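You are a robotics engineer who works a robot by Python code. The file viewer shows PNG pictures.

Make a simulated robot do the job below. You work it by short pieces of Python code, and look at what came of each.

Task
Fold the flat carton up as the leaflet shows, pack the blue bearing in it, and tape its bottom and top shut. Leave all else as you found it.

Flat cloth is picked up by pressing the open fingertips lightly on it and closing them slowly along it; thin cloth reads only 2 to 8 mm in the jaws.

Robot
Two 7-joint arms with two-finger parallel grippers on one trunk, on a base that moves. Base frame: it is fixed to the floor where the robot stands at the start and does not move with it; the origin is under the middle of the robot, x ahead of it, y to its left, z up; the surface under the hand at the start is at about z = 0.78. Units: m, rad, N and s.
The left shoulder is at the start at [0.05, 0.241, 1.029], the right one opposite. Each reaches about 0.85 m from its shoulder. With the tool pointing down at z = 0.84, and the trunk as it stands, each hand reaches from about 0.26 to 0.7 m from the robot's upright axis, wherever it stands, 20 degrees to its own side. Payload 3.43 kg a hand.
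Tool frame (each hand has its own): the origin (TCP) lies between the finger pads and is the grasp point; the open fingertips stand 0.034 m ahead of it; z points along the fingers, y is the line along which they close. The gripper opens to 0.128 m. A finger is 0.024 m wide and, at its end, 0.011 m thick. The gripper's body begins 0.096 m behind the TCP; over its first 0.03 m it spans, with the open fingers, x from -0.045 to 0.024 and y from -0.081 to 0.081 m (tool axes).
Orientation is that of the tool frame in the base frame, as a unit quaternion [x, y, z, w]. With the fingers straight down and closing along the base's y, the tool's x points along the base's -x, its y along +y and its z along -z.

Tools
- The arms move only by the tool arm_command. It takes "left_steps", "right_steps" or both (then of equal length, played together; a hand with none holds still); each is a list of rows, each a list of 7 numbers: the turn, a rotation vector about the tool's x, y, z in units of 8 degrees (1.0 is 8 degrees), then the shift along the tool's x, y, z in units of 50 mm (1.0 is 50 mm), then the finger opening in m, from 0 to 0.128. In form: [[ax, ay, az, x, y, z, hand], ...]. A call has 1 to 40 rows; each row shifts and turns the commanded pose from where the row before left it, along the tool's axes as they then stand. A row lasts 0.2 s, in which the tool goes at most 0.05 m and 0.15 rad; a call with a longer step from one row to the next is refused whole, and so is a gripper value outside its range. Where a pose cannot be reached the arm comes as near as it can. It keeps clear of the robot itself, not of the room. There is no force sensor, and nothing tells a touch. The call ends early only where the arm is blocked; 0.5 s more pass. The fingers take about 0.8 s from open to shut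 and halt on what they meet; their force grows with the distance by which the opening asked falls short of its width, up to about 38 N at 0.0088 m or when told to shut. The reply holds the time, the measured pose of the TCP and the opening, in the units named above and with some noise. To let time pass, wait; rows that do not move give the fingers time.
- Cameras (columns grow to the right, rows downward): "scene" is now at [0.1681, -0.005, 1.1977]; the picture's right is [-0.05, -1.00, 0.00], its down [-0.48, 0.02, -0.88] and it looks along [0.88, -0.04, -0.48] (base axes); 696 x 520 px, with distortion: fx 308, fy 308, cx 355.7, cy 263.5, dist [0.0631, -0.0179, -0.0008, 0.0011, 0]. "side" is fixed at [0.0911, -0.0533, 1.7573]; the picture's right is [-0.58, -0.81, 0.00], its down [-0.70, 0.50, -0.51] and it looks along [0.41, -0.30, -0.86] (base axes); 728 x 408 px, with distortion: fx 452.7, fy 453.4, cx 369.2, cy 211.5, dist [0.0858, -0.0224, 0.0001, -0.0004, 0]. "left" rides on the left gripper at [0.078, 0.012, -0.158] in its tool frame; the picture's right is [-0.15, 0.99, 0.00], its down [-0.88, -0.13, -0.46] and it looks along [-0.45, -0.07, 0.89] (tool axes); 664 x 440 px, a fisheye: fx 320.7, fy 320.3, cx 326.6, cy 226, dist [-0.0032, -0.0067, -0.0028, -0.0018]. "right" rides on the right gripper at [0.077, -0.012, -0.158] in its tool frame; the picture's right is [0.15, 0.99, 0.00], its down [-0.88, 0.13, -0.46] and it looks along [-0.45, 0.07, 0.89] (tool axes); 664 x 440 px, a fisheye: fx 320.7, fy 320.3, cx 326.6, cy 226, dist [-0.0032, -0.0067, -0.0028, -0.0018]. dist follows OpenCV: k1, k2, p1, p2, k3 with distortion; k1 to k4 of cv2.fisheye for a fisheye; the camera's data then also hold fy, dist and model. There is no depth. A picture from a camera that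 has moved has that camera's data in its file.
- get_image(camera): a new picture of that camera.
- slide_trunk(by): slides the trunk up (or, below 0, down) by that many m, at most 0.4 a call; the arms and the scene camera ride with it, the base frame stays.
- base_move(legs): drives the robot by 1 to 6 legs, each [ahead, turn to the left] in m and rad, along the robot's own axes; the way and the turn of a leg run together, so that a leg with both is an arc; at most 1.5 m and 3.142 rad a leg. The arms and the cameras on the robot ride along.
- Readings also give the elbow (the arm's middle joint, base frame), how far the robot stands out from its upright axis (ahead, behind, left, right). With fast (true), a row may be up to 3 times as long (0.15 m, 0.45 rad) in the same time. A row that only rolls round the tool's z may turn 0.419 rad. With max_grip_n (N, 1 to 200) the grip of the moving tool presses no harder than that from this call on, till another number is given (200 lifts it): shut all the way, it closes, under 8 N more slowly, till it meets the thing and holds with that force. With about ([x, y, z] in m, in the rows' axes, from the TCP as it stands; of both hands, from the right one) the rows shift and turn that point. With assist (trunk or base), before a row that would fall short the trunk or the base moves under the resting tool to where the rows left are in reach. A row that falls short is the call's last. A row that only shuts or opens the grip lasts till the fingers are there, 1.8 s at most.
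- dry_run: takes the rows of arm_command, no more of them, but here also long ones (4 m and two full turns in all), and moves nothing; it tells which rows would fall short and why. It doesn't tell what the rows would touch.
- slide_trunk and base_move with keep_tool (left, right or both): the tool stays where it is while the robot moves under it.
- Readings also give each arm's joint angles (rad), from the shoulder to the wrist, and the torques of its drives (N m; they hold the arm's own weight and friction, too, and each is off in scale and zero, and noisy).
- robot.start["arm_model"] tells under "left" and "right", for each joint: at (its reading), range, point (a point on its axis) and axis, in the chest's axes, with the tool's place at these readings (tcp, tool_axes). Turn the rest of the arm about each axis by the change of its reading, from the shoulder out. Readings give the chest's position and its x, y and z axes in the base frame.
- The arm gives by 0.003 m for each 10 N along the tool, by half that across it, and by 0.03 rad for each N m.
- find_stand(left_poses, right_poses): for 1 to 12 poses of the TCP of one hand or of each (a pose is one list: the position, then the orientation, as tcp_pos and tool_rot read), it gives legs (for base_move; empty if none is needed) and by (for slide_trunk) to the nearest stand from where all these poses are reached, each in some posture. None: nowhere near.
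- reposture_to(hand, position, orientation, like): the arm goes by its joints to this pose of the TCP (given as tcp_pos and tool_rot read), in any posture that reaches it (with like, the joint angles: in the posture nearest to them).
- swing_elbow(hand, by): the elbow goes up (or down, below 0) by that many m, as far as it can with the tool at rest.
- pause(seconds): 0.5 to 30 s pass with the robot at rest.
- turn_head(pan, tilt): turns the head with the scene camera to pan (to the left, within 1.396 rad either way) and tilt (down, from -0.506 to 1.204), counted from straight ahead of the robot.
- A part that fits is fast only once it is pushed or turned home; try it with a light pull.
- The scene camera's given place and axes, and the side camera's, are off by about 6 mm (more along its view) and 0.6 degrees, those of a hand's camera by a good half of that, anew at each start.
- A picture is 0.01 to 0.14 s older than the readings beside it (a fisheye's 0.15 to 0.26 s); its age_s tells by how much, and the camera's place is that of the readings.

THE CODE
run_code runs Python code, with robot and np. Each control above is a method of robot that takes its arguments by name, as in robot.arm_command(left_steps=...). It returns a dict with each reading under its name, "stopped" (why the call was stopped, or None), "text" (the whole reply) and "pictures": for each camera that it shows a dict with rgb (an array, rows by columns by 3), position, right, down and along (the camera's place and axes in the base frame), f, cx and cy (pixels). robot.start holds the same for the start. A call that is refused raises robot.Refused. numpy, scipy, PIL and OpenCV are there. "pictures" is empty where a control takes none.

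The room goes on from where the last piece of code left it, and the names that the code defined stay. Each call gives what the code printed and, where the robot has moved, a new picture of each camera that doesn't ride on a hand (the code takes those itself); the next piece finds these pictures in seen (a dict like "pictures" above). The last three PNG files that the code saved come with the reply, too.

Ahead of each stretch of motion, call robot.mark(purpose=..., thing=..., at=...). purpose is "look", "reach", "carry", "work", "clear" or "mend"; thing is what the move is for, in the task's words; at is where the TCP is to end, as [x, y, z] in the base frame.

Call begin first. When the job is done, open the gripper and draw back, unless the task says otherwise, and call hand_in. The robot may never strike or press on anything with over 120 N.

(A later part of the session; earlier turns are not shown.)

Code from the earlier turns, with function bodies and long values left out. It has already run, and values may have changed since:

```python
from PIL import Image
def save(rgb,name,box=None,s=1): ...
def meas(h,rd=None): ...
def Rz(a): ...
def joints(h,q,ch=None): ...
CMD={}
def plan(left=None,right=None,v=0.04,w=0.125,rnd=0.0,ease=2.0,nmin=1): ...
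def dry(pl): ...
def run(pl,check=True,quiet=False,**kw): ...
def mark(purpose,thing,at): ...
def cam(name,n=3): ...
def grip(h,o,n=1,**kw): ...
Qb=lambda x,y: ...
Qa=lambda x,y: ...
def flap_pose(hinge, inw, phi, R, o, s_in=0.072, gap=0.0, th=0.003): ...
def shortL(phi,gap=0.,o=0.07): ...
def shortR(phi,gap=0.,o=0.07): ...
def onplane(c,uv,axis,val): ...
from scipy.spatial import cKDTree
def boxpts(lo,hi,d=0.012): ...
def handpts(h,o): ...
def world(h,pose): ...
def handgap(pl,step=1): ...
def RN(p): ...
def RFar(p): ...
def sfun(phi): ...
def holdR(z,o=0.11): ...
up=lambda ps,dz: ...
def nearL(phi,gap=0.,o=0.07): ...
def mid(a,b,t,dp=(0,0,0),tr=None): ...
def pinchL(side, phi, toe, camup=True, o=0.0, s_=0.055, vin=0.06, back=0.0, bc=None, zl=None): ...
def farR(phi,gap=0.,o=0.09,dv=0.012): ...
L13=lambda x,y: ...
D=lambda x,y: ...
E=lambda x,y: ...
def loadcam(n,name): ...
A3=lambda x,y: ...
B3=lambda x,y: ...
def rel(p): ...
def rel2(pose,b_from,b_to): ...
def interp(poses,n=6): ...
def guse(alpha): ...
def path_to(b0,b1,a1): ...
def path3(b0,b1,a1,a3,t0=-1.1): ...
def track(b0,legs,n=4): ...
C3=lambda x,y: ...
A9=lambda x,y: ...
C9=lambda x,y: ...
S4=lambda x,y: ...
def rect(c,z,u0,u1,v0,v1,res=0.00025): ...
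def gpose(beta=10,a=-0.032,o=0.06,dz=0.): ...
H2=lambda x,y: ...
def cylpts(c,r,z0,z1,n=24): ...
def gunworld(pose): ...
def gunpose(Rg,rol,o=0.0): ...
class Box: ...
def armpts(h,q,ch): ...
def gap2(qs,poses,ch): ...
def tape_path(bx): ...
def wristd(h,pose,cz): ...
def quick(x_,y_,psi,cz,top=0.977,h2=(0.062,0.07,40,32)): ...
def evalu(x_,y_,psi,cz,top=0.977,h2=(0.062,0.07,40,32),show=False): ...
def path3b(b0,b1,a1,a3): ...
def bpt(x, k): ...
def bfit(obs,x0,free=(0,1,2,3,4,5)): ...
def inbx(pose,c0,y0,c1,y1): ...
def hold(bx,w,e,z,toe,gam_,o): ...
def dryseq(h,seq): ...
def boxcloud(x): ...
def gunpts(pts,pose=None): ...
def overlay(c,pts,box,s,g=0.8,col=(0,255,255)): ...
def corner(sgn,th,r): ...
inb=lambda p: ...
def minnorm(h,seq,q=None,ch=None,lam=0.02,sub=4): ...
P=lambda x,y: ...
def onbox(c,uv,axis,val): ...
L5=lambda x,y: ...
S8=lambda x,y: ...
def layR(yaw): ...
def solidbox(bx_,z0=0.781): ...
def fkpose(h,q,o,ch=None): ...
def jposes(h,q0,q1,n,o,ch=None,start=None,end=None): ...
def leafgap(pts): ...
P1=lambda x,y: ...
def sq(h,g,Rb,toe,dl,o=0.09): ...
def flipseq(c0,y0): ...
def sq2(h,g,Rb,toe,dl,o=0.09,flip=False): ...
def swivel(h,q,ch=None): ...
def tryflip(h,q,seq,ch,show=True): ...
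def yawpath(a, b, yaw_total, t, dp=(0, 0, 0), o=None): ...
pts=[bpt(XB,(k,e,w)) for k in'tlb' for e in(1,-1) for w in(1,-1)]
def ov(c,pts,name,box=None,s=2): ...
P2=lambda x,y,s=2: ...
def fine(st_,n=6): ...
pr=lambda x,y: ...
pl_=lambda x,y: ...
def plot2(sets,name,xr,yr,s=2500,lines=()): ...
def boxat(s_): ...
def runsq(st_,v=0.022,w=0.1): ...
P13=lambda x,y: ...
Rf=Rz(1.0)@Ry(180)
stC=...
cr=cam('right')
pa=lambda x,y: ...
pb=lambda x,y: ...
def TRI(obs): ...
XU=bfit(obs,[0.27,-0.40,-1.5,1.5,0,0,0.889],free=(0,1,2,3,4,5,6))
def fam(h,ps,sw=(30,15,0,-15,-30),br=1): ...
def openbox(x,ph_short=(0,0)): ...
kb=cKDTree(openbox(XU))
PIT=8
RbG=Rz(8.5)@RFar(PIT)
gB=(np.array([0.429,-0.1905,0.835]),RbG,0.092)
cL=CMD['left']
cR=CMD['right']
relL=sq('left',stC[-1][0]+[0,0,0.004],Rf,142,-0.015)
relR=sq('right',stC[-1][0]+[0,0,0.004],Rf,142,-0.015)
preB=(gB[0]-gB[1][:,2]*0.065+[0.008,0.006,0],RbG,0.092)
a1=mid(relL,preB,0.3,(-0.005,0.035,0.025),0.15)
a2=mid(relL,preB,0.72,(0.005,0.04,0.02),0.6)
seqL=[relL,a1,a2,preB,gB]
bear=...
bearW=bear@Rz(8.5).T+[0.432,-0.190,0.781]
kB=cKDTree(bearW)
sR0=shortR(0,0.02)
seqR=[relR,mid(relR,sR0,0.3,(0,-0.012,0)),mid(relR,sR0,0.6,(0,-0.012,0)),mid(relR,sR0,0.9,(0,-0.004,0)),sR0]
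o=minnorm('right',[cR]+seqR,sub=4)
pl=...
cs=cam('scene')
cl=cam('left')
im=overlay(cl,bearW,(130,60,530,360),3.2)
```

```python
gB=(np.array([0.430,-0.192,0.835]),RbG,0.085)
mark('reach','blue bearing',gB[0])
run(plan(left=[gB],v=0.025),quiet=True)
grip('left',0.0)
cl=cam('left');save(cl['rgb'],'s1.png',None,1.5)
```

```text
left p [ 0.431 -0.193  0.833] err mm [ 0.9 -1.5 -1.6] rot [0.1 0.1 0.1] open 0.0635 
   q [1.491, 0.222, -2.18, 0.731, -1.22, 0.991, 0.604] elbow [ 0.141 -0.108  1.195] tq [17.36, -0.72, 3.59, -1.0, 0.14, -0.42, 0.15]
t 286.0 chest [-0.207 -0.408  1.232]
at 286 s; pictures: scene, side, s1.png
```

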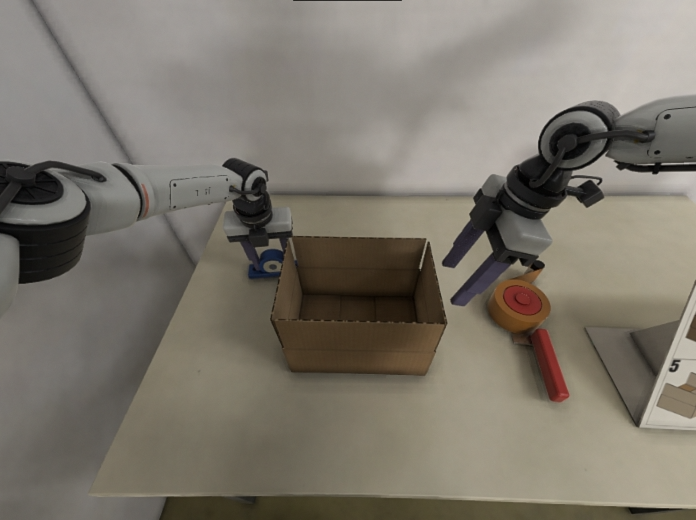

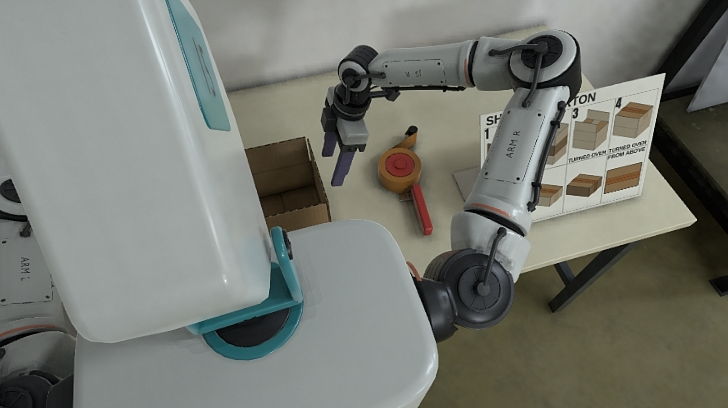

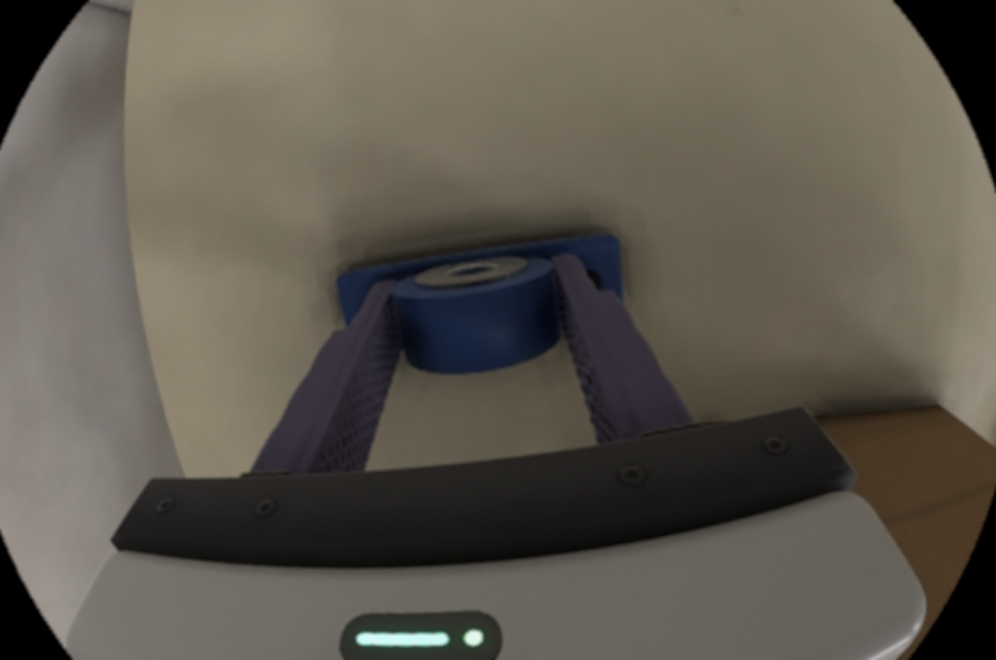

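```python
cl_bg=cl
pg,Rg_=meas('left');bearH=(bear@Rz(8.5).T+[0.433,-0.193,0.781]-pg)@Rg_
Rp=Rz(-0.5)@RFar(PIT);pP=np.array([0.2665,-0.401,0.8405])
cL=CMD['left']
seq=[(cL[0]+[0,0.003,0.09],cL[1],0.0),(np.array([0.415,-0.185,1.025]),Rz(7)@RFar(PIT),0.0),(np.array([0.365,-0.255,1.062]),Rz(4)@RFar(PIT),0.0),(np.array([0.285,-0.375,1.062]),Rz(0)@RFar(PIT),0.0),(np.r_[pP[:2],1.025],Rp,0.0),(np.r_[pP[:2],0.93],Rp,0.0)]
pl=plan(left=seq,v=0.038,rnd=0.5)
print(len(pl['left']),'bear-box',np.round([kb.query(bearH@p[1].T+p[0])[0].min() for p in pl['left']],3),'hand-box',min(kb.query(world('left',(p[0],p[1],0.064)))[0].min() for p in pl['left']),'hands',handgap(pl).min())
print('final',kb.query(world('left',(pP,Rp,0.085)))[0].min())
print(dry(pl)[:200])
```

```text
17 bear-box [0.061 0.061 0.06  0.06  0.057 0.046 0.029 0.028 0.035 0.036 0.037 0.045 0.055 0.064 0.065 0.065 0.065] hand-box 0.020689998669682262 hands 0.071
final 0.025346276219260108
every row is in reach
at 286 s; pictures: scene, side
```

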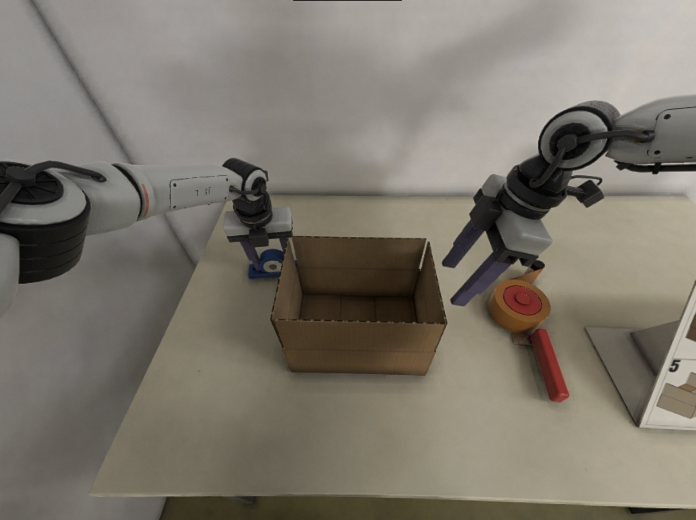

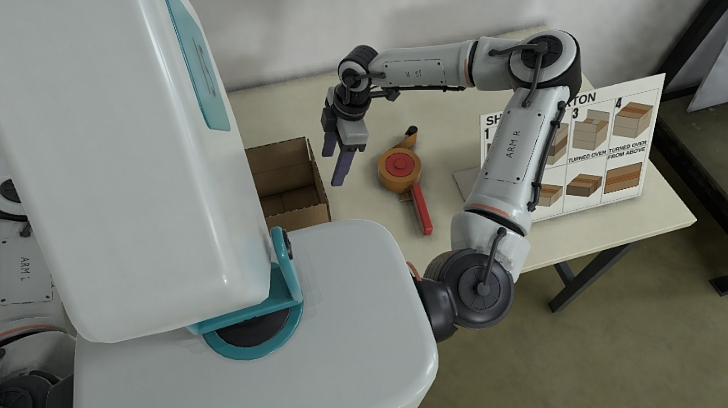

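```python
mark('carry','blue bearing',pP)
run(pl)
cl=cam('left');cs=cam('scene')
save(np.concatenate([cl_bg['rgb'],cl['rgb']],1),'s1.png',None,1.3);save(cs['rgb'],'s2.png',(180,100,520,420),3)
```

```text
left p [ 0.268 -0.402  0.929] err mm [ 1.7 -1.3 -1. ] rot [ 0.1  0.1 -0.3] open 0.0635 
   q [1.89, 0.044, -2.194, 1.539, -1.326, 0.972, 1.33] elbow [ 0.14  -0.164  1.316] tq [16.8, 2.8, 6.32, -2.14, -0.25, 0.01, 0.14]
t 290.3 chest [-0.205 -0.407  1.228]
at 290 s; pictures: scene, side, s1.png, s2.png
```

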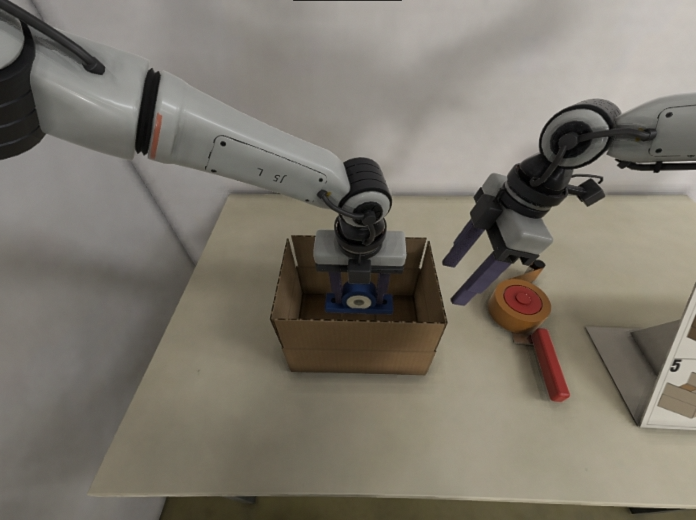

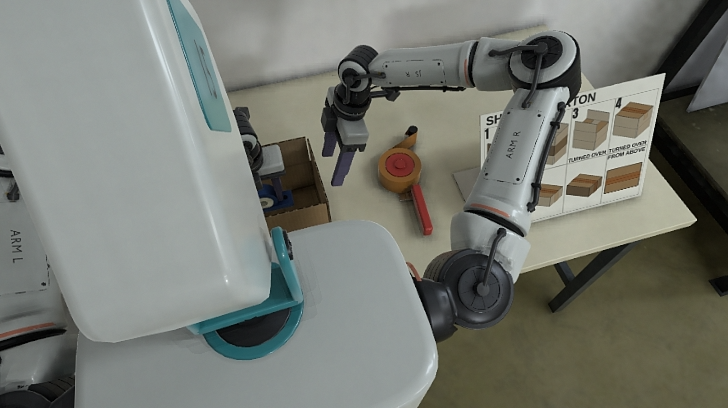

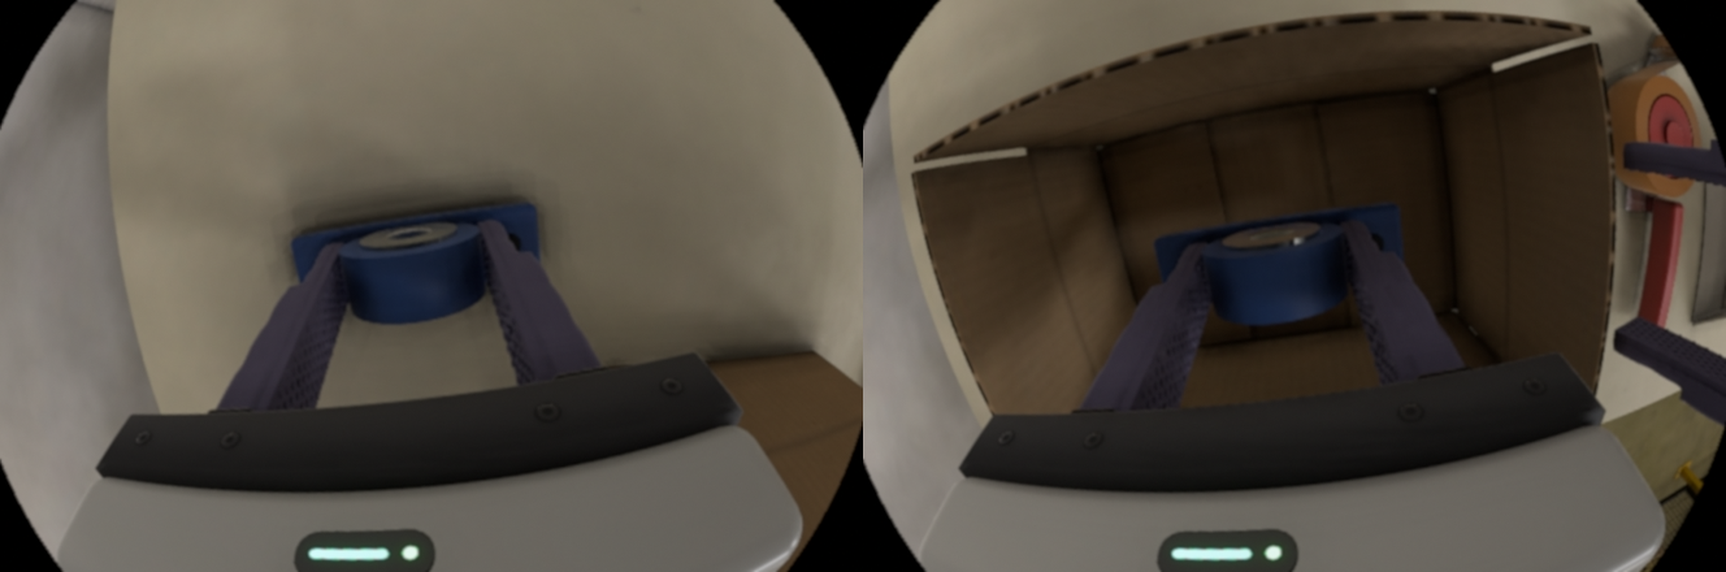

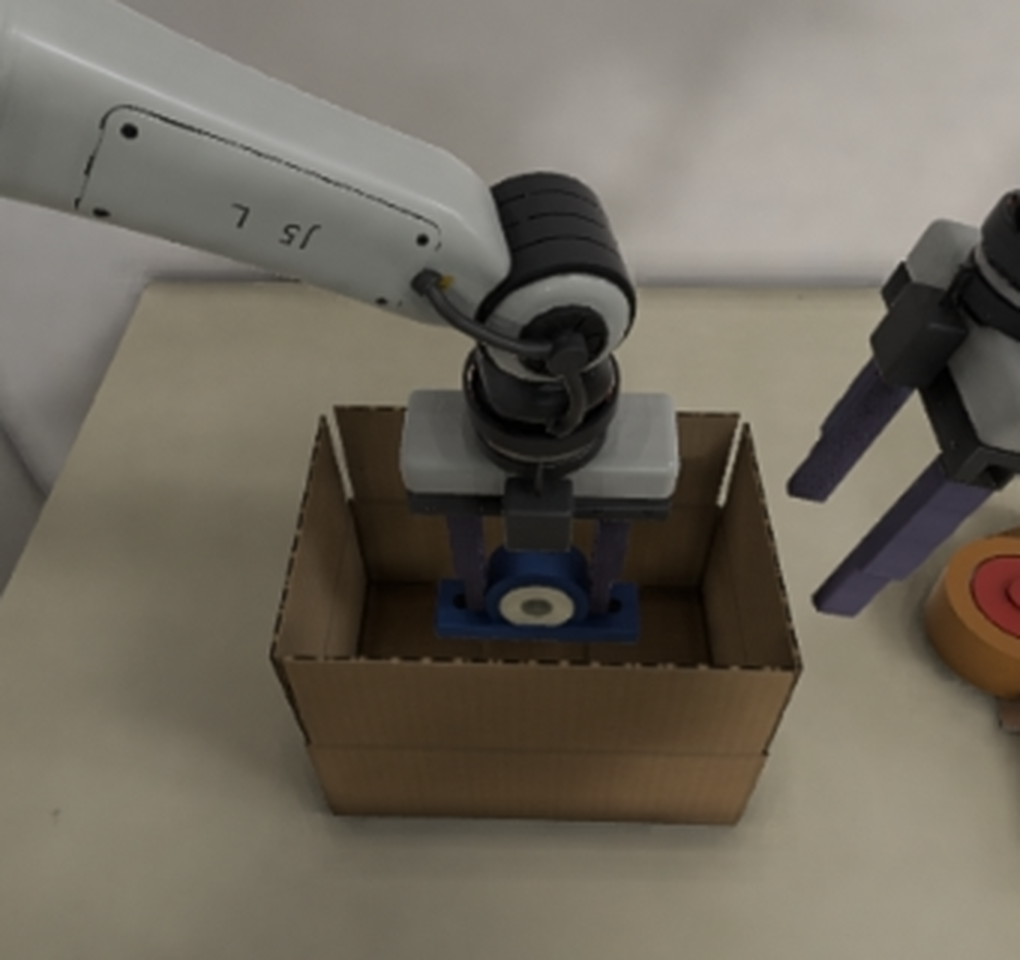

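```python
cl_in=cl
pP=np.array([0.2655,-0.400,0.839])
mark('carry','blue bearing',pP)
run(plan(left=[(pP+[0,0,0.014],Rp,0.0),(pP,Rp,0.0)],v=[0.03,0.008]))
mark('clear','blue bearing',pP+[0,0,0.18])
grip('left',0.088)
cl=cam('left');save(np.concatenate([cl_in['rgb'],cl['rgb']],1),'s1.png',None,1.3)
PL=lambda x,y:P13(x-863,y)
obs=[(cl_in,('f',1,1),PL(915,158)),(cl_in,('f',-1,1),PL(1592,32)),(cl_in,('h',1,1),PL(1026,148)),(cl_in,('h',-1,1),PL(1493,66)),(cs,('f',1,-1),P2(278,657,3)+[180,100]),(cs,('f',-1,-1),P2(795,667,3)+[180,100]),(cs,('l',1,-1),P2(333,813,3)+[180,100]),(cs,('l',-1,-1),P2(737,824,3)+[180,100]),(cs,('f',1,1),P2(334,407,3)+[180,100]),(cs,('f',-1,1),P2(739,413,3)+[180,100])]
XU2=bfit(obs,XU,free=(0,1,2,4,5,6))
print([onplane(cl_in,PL(*x),2,0.972) for x in[(913,173),(990,410),(1597,45),(1612,250),(1598,385)]])
```

```text
left p [ 0.267 -0.401  0.841] err mm [ 1.3 -0.9  1.9] rot [ 0.2  0.1 -0.1] open 0.0635 
   q [1.67, 0.019, -2.224, 1.442, -1.518, 0.916, 1.384] elbow [ 0.148 -0.169  1.247] tq [13.92, 0.11, 4.76, -0.93, -0.21, -0.21, 0.15]
t 291.9 chest [-0.206 -0.408  1.227]
left p [ 0.267 -0.401  0.839] err mm [ 1.1 -0.7 -0.1] rot [ 0.2  0.1 -0.1] open 0.0876 
   q [1.665, 0.016, -2.227, 1.436, -1.522, 0.913, 1.386] elbow [ 0.148 -0.17   1.245] tq [14.43, 0.45, 4.44, -0.28, -0.14, -0.05, 0.15]
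t 292.7 chest [-0.206 -0.408  1.227]
box [ 0.266 -0.405 -0.36   1.982  0.019  0.009  0.89 ] res [-3.7  0.1 -0.9  0.5 -0.2 -1.7 -5.2  0.6  5.1 -0.5  2.3  0.5  2.1  0.8  2.4  0.9  1.9 -1.9  0.7 -1.2]
[array([ 0.353, -0.27 ,  0.972]), array([ 0.244, -0.272,  0.972]), array([ 0.354, -0.534,  0.972]), array([ 0.278, -0.535,  0.972]), array([ 0.218, -0.538,  0.972])]
at 293 s; pictures: scene, side, s1.png
```

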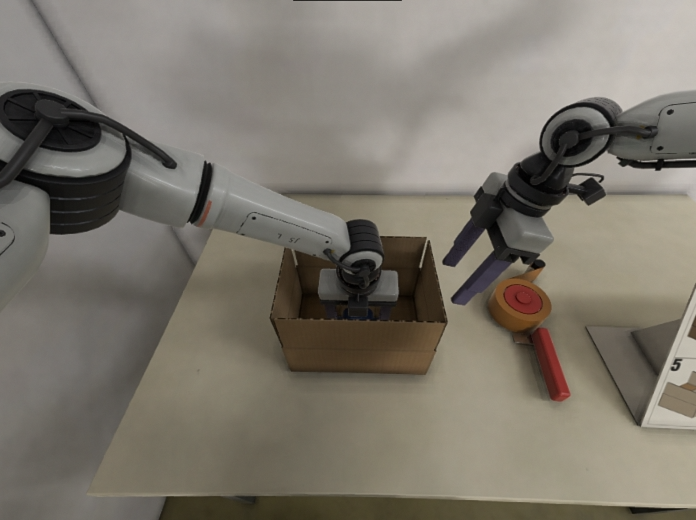

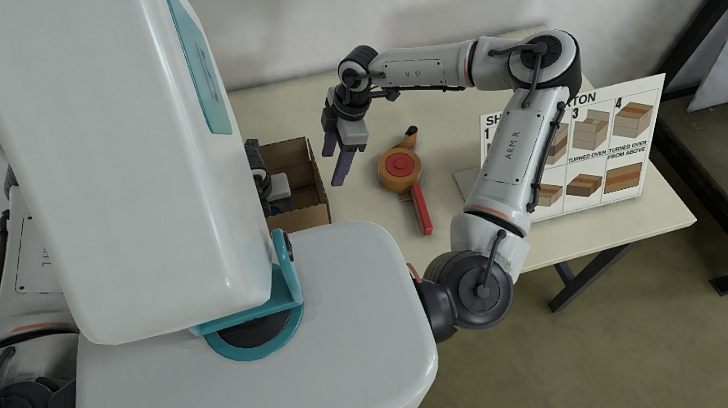

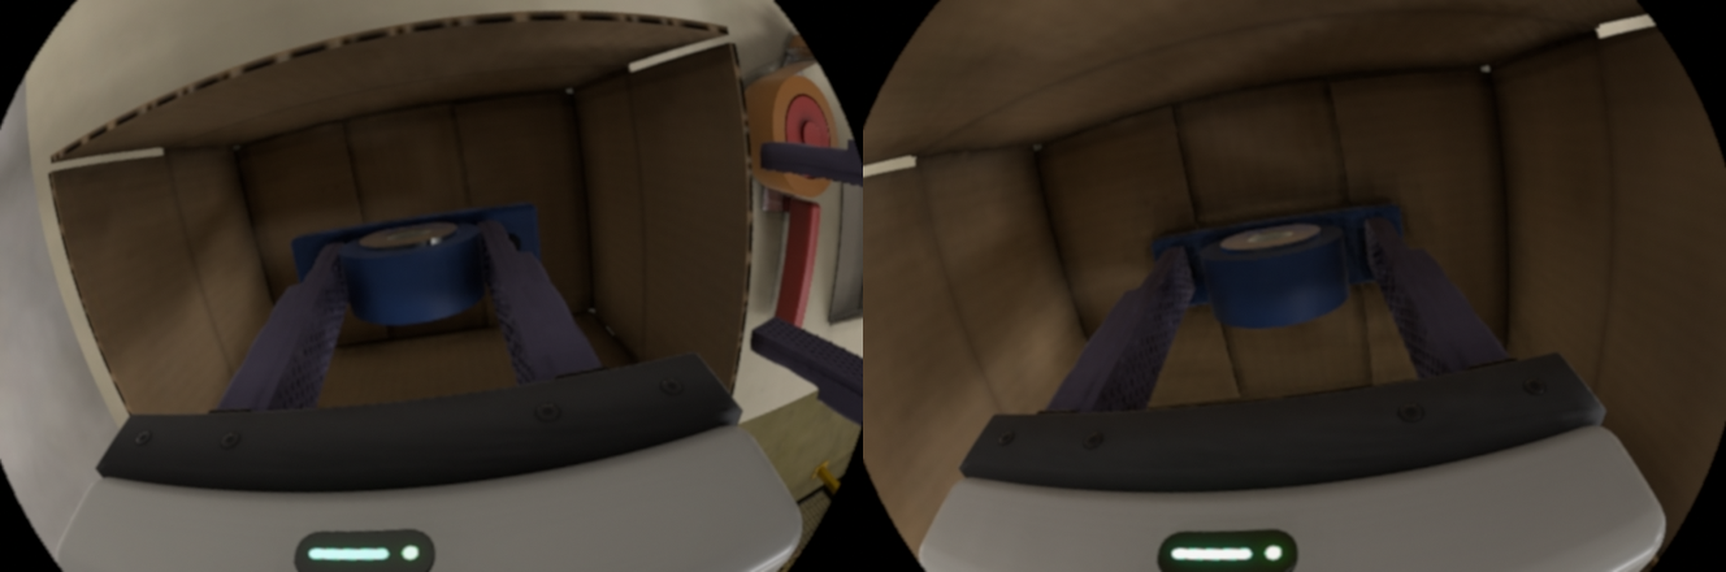

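```python
BC=np.array([0.267,-0.403]);ZL=0.889;ZH=0.8855
XU2=np.array([0.267,-0.403,-0.5,1.5,0,0,0.889]);kb=cKDTree(openbox(XU2))
cL=CMD['left'];sL0=shortL(0,0.014);sR0b=shortR(0,0.014)
u1=(cL[0]+[0.002,0,0.13],cL[1],0.088)
u2=(np.array([0.268,-0.37,1.03]),Rz(-20)@RFar(5),0.08)
u3=mid(u2,sL0,0.72,(0,0.012,0.04),0.85)
seqOut=[u1,u2,u3,sL0]
pl=plan(left=seqOut,v=0.04,w=0.135,rnd=0.4)
print(len(pl['left']),np.round([kb.query(world('left',p))[0].min() for p in pl['left']],3),handgap(pl).min())
foldL=[shortL(p) for p in(0,15,30,45,60,75,90,105,118,130)];foldR=[shortR(p) for p in(0,15,30,45,60,75,90,105,118,130)]
pinch=lambda phi,o,back=0.:pinchL(-1,phi,65,False,o,0.065,0.03,back,BC,ZL)
seq=[cL]+seqOut+foldL+[shortL(60,0.02),pinch(0,0.04,0.08),pinch(0,0.0),pinch(32,0),pinch(64,0)]
seq+=[inbx(seq[-1],BC,0,np.array([0.26,-0.45]),45)]
o=minnorm('left',seq,sub=4)
for i,(q,e) in enumerate(o[3::4]): print(i,np.round(q,2),round(e,4),round(swivel('left',q)),joints('left',q)[3])
```

```text
17 [0.027 0.032 0.051 0.061 0.061 0.052 0.046 0.038 0.031 0.026 0.024 0.024 0.026 0.029 0.021 0.007 0.013] 0.07
0 [ 1.91  0.11 -2.07  1.57 -1.34  1.1   1.32] 0.0 32 [ 0.134 -0.143  1.322]
1 [ 1.98  0.25 -1.97  1.59 -1.24  1.23  0.85] 0.0 27 [ 0.121 -0.101  1.34 ]
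2 [ 1.89  0.7  -1.86  1.73 -1.23  1.25 -0.45] 0.0 13 [0.073 0.025 1.299]
3 [ 1.78  0.77 -1.88  1.72 -1.27  1.18 -0.72] 0.0 13 [0.067 0.041 1.269]
4 [ 1.77  0.73 -1.88  1.72 -1.28  1.17 -0.69] 0.0 13 [0.074 0.033 1.27 ]
5 [ 1.77  0.68 -1.88  1.71 -1.28  1.16 -0.65] 0.0 13 [0.083 0.021 1.271]
6 [ 1.76  0.64 -1.88  1.7  -1.29  1.14 -0.62] 0.0 14 [0.092 0.009 1.269]
7 [ 1.73  0.59 -1.89  1.68 -1.31  1.11 -0.59] 0.0 14 [ 0.101 -0.002  1.265]
8 [ 1.71  0.56 -1.9   1.67 -1.33  1.08 -0.57] 0.0 15 [ 0.107 -0.012  1.258]
9 [ 1.68  0.53 -1.91  1.65 -1.35  1.05 -0.55] 0.0 15 [ 0.112 -0.02   1.25 ]
10 [ 1.66  0.52 -1.92  1.64 -1.37  1.03 -0.55] 0.0 16 [ 0.114 -0.023  1.244]
11 [ 1.63  0.51 -1.93  1.63 -1.39  1.01 -0.56] 0.0 16 [ 0.115 -0.024  1.238]
12 [ 1.62  0.51 -1.94  1.62 -1.4   0.99 -0.56] 0.0 16 [ 0.115 -0.023  1.233]
13 [ 1.6   0.52 -1.95  1.62 -1.41  0.98 -0.58] 0.0 16 [ 0.114 -0.021  1.228]
14 [ 1.74  0.59 -1.89  1.68 -1.3   1.11 -0.58] 0.0 15 [ 0.101 -0.004  1.266]
15 [ 1.21  1.28 -1.61  1.88 -0.53  0.88 -1.64] 0.0 9 [-0.065  0.127  1.188]
16 [ 1.17  1.1  -1.66  1.91 -0.6   0.66 -1.59] 0.0 7 [-0.021  0.104  1.163]
17 [ 1.23  0.86 -1.72  1.5  -0.41  1.05 -1.24] 0.0 9 [0.038 0.061 1.152]
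18 [ 1.17  0.58 -1.78  0.97 -0.2   1.45 -0.95] 0.0 13 [ 0.082 -0.007  1.117]
19 [ 0.55  0.88 -1.34  2.01  0.06  0.07 -1.31] 0.0 -14 [-0.052  0.064  1.048]
at 293 s; pictures: none, as the robot has not moved
```

```python
u3=mid(u2,sL0,0.85,(0,0.016,0.04),0.85)
sL0=shortL(0,0.018)
pl=plan(left=[u1,u2,u3,sL0],v=0.04,w=0.135,rnd=0.3)
print(len(pl['left']),np.round([kb.query(world('left',p))[0].min() for p in pl['left']],3))
assert min(kb.query(world('left',p))[0].min() for p in pl['left'])>0.012
mark('reach','carton short flaps',sL0[0])
run(pl,quiet=True)
pl=plan(left=foldL,right=foldR,v=0.016)
print(len(pl['left']),handgap(pl).min())
mark('work','carton short flaps',foldL[-1][0])
run(pl)
cs=cam('scene');cl=cam('left');save(cs['rgb'],'s1.png',(180,100,540,420),3);save(cl['rgb'],'s2.png',None,1.5)
```

```text
17 [0.027 0.032 0.051 0.062 0.061 0.052 0.046 0.035 0.026 0.021 0.02  0.023 0.025 0.025 0.023 0.015 0.017]
12 0.082
left p [ 0.267 -0.322  0.894] err mm [-0.3 -4.7  1.1] rot [-0.3  0.2  0.1] open 0.0705 
   q [1.581, 0.52, -1.934, 1.606, -1.419, 0.986, -0.574] elbow [ 0.115 -0.025  1.228] tq [12.61, 1.1, 4.09, -0.27, -0.49, 0.59, -0.04]
right p [ 0.268 -0.487  0.895] err mm [0.6 1.9 2.4] rot [ 0.7 -0.2  0.5] open 0.0708 
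   q [1.792, 0.461, -2.238, 1.646, -1.201, 0.766, 2.529] elbow [ 0.133 -0.767  1.28 ] tq [12.08, 0.79, 3.46, -2.43, -0.42, 0.77, 0.06]
t 299.3 chest [-0.206 -0.408  1.229]
at 299 s; pictures: scene, side, s1.png, s2.png
```

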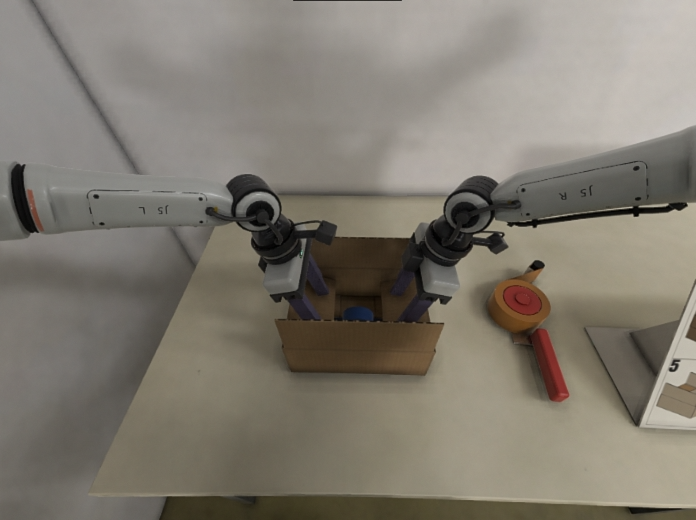

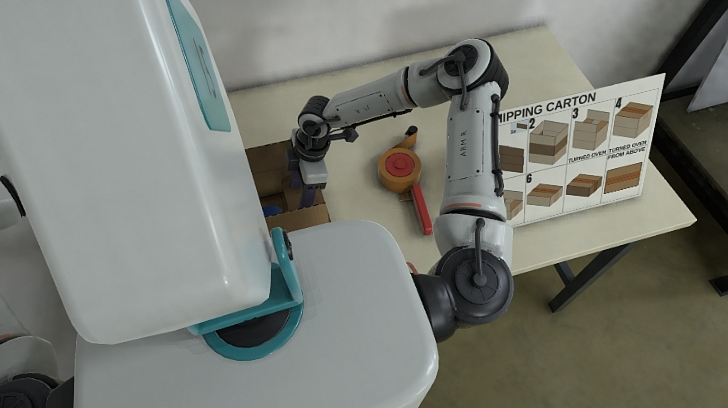

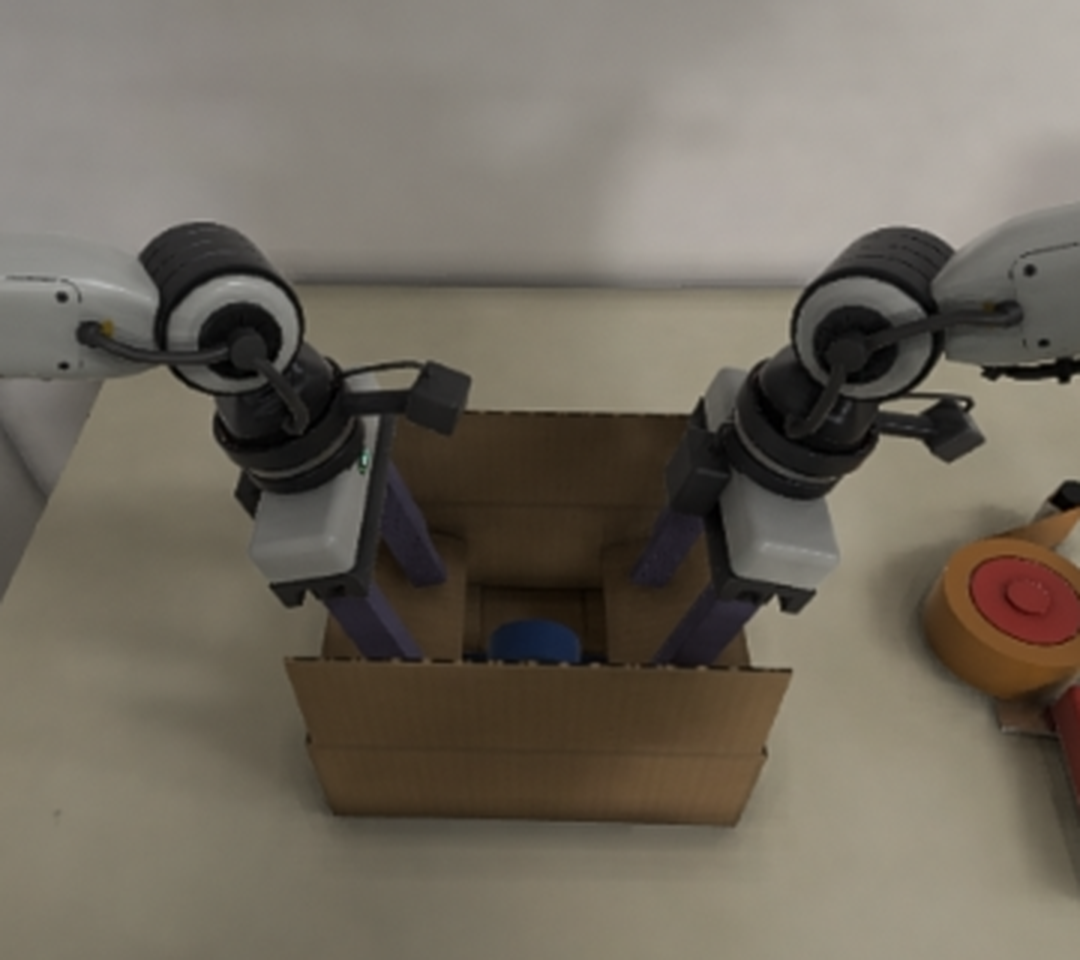

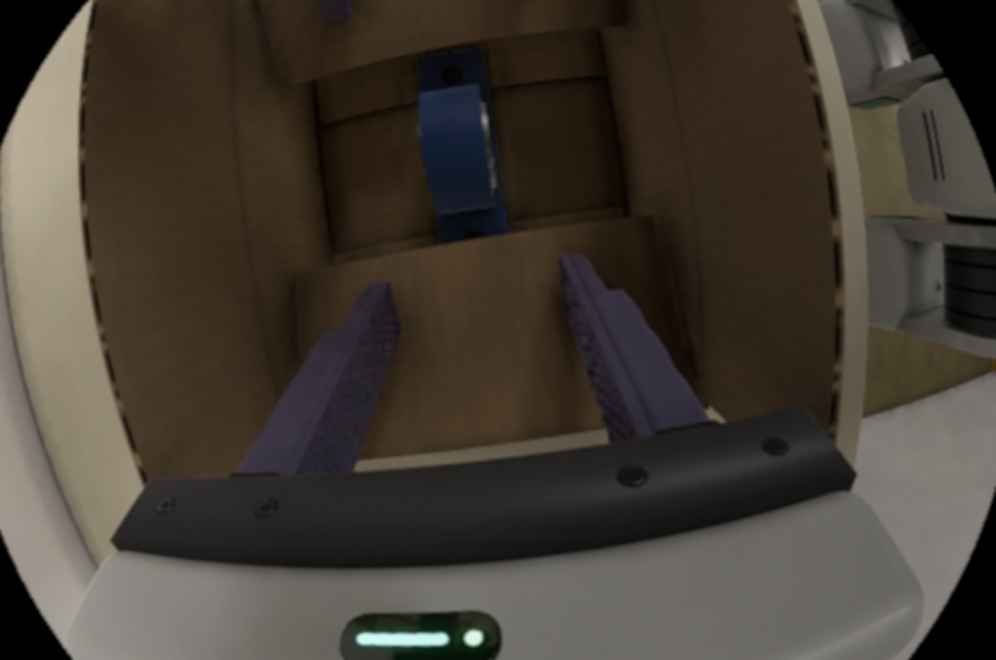

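```python
kb=cKDTree(openbox(XU2,(63,63)));kl=cKDTree(boxcloud(XU2))
bL=shortL(62,0.012);bR=shortR(62,0.012)
ppL=pinch(0,0.04,0.06)
l1=mid(bL,ppL,0.3,(0.022,0.035,0.0),0.35);l2=mid(bL,ppL,0.72,(0.012,0.025,0.0),0.8)
hTop=holdR(0.945,0.115);hDn=holdR(0.8865,0.115)
r1_=mid(bR,hTop,0.45,(-0.012,0,0.012));r2_=mid(bR,hTop,0.85,(-0.004,0,0.005))
WL=[shortL(95,0.002),bL,l1,l2,ppL,pinch(0,0.04,0.0)];WR=[shortR(95,0.002),bR,r1_,r2_,hTop,hDn]
pl=plan(left=WL[:5],right=WR[:5],v=0.032,w=0.135,rnd=0.3)
print(len(pl['left']));print('L',np.round([kb.query(world('left',p))[0].min() for p in pl['left']],3));print('R',np.round([kb.query(world('right',p))[0].min() for p in pl['right']],3));print(handgap(pl))
for ph in(0,30,64): print(ph,cKDTree(world('right',hDn)).query(world('left',pinch(ph,0.003)))[0].min())
print(dry(pl)[:200])
```

```text
16
L [0.001 0.002 0.009 0.019 0.024 0.03  0.035 0.039 0.039 0.03  0.022 0.013 0.004 0.004 0.014 0.019]
R [0.001 0.002 0.008 0.012 0.012 0.013 0.017 0.023 0.024 0.024 0.024 0.023 0.023 0.021 0.019 0.019]
[0.092 0.088 0.107 0.117 0.121 0.124 0.121 0.117 0.11  0.1   0.093 0.089 0.086 0.087 0.091 0.094]
0 0.08038445083325484
30 0.061347225330404
64 0.048707638197494796
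every row is in reach
at 299 s; pictures: scene, side
```

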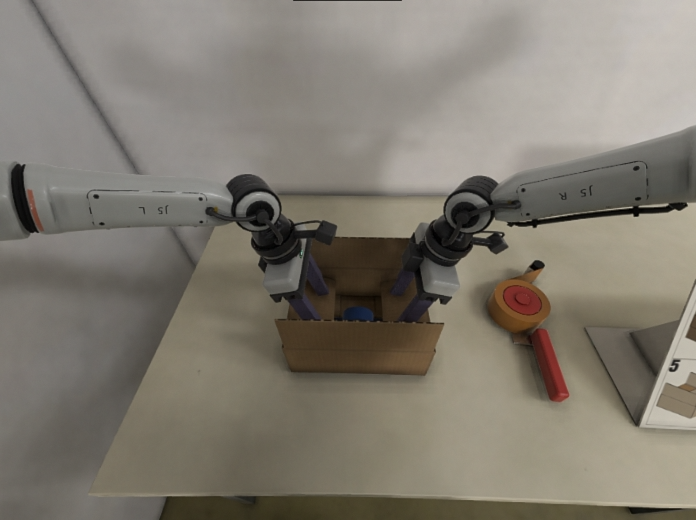

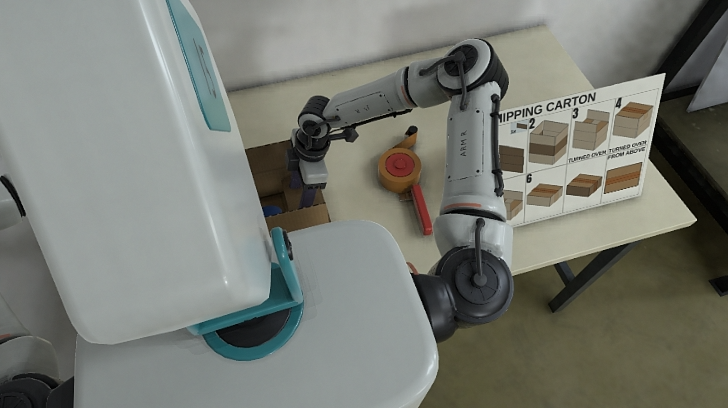

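```python
ppL=pinch(0,0.04,0.085)
l1=mid(bL,ppL,0.3,(0.02,0.032,0.0),0.35);l2=mid(bL,ppL,0.72,(0.008,0.018,0.0),0.8)
WL=[shortL(95,0.002),bL,l1,l2,ppL]
pl=plan(left=WL[:5],right=WR[:5],v=0.032,w=0.135,rnd=0.3)
dl_=np.round([kb.query(world('left',p))[0].min() for p in pl['left']],3);print(dl_)
assert dl_[4:].min()>0.012
mark('reach','carton long flaps',ppL[0])
run(pl)
cs=cam('scene');cl=cam('left');cr=cam('right');save(cs['rgb'],'s1.png',(180,100,540,420),3)
pts=[bpt(XU2,(k,e,w)) for k in'fh' for e in(1,-1) for w in(1,-1)]
ov(cl,pts,'s2.png');ov(cr,pts,'s3.png');
```

```text
[0.001 0.002 0.009 0.02  0.025 0.032 0.037 0.04  0.037 0.028 0.019 0.011 0.008 0.011 0.02  0.025]
Traceback (most recent call last):
  File "code188", line 7, in <module>
    assert dl_[4:].min()>0.012
           ^^^^^^^^^^^^^^^^^^^
AssertionError
at 299 s; pictures: none, as the robot has not moved
```

```python
l1=mid(bL,ppL,0.3,(0.024,0.04,0.004),0.35);l2=mid(bL,ppL,0.68,(0.014,0.034,0.006),0.8)
WL=[shortL(95,0.002),bL,l1,l2,ppL]
pl=plan(left=WL[:5],right=WR[:5],v=0.032,w=0.135,rnd=0.3)
dl_=np.round([kb.query(world('left',p))[0].min() for p in pl['left']],3);print(dl_)
assert dl_[4:].min()>0.012
mark('reach','carton long flaps',ppL[0])
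run(pl)
cs=cam('scene');cl=cam('left');cr=cam('right');save(cs['rgb'],'s1.png',(180,100,540,420),3)
pts=[bpt(XU2,(k,e,w)) for k in'fh' for e in(1,-1) for w in(1,-1)]
ov(cl,pts,'s2.png');ov(cr,pts,'s3.png');
```

```text
[0.001 0.002 0.009 0.021 0.028 0.036 0.042 0.044 0.041 0.034 0.028 0.024 0.022 0.021 0.021 0.025]
left p [ 0.176 -0.231  0.988] err mm [ 0.1  0.4 -1.9] rot [-0.  -0.1  0.3] open 0.0393 
   q [1.189, 1.286, -1.578, 1.874, -0.531, 0.894, -1.646] elbow [-0.07   0.126  1.187] tq [8.18, 2.83, 5.63, 1.96, 0.88, 0.08, 0.09]
right p [ 0.307 -0.403  0.979] err mm [ 0.3 -0.2  0.3] rot [ 0.  -0.2  0.2] open 0.1148 
   q [1.805, 0.082, -1.984, 1.237, -1.211, 1.29, 1.073] elbow [ 0.152 -0.65   1.292] tq [14.74, 0.45, 5.97, -2.4, -0.03, 0.03, -0.02]
t 304.6 chest [-0.206 -0.408  1.227]
at 305 s; pictures: scene, side, s1.png, s2.png, s3.png
```

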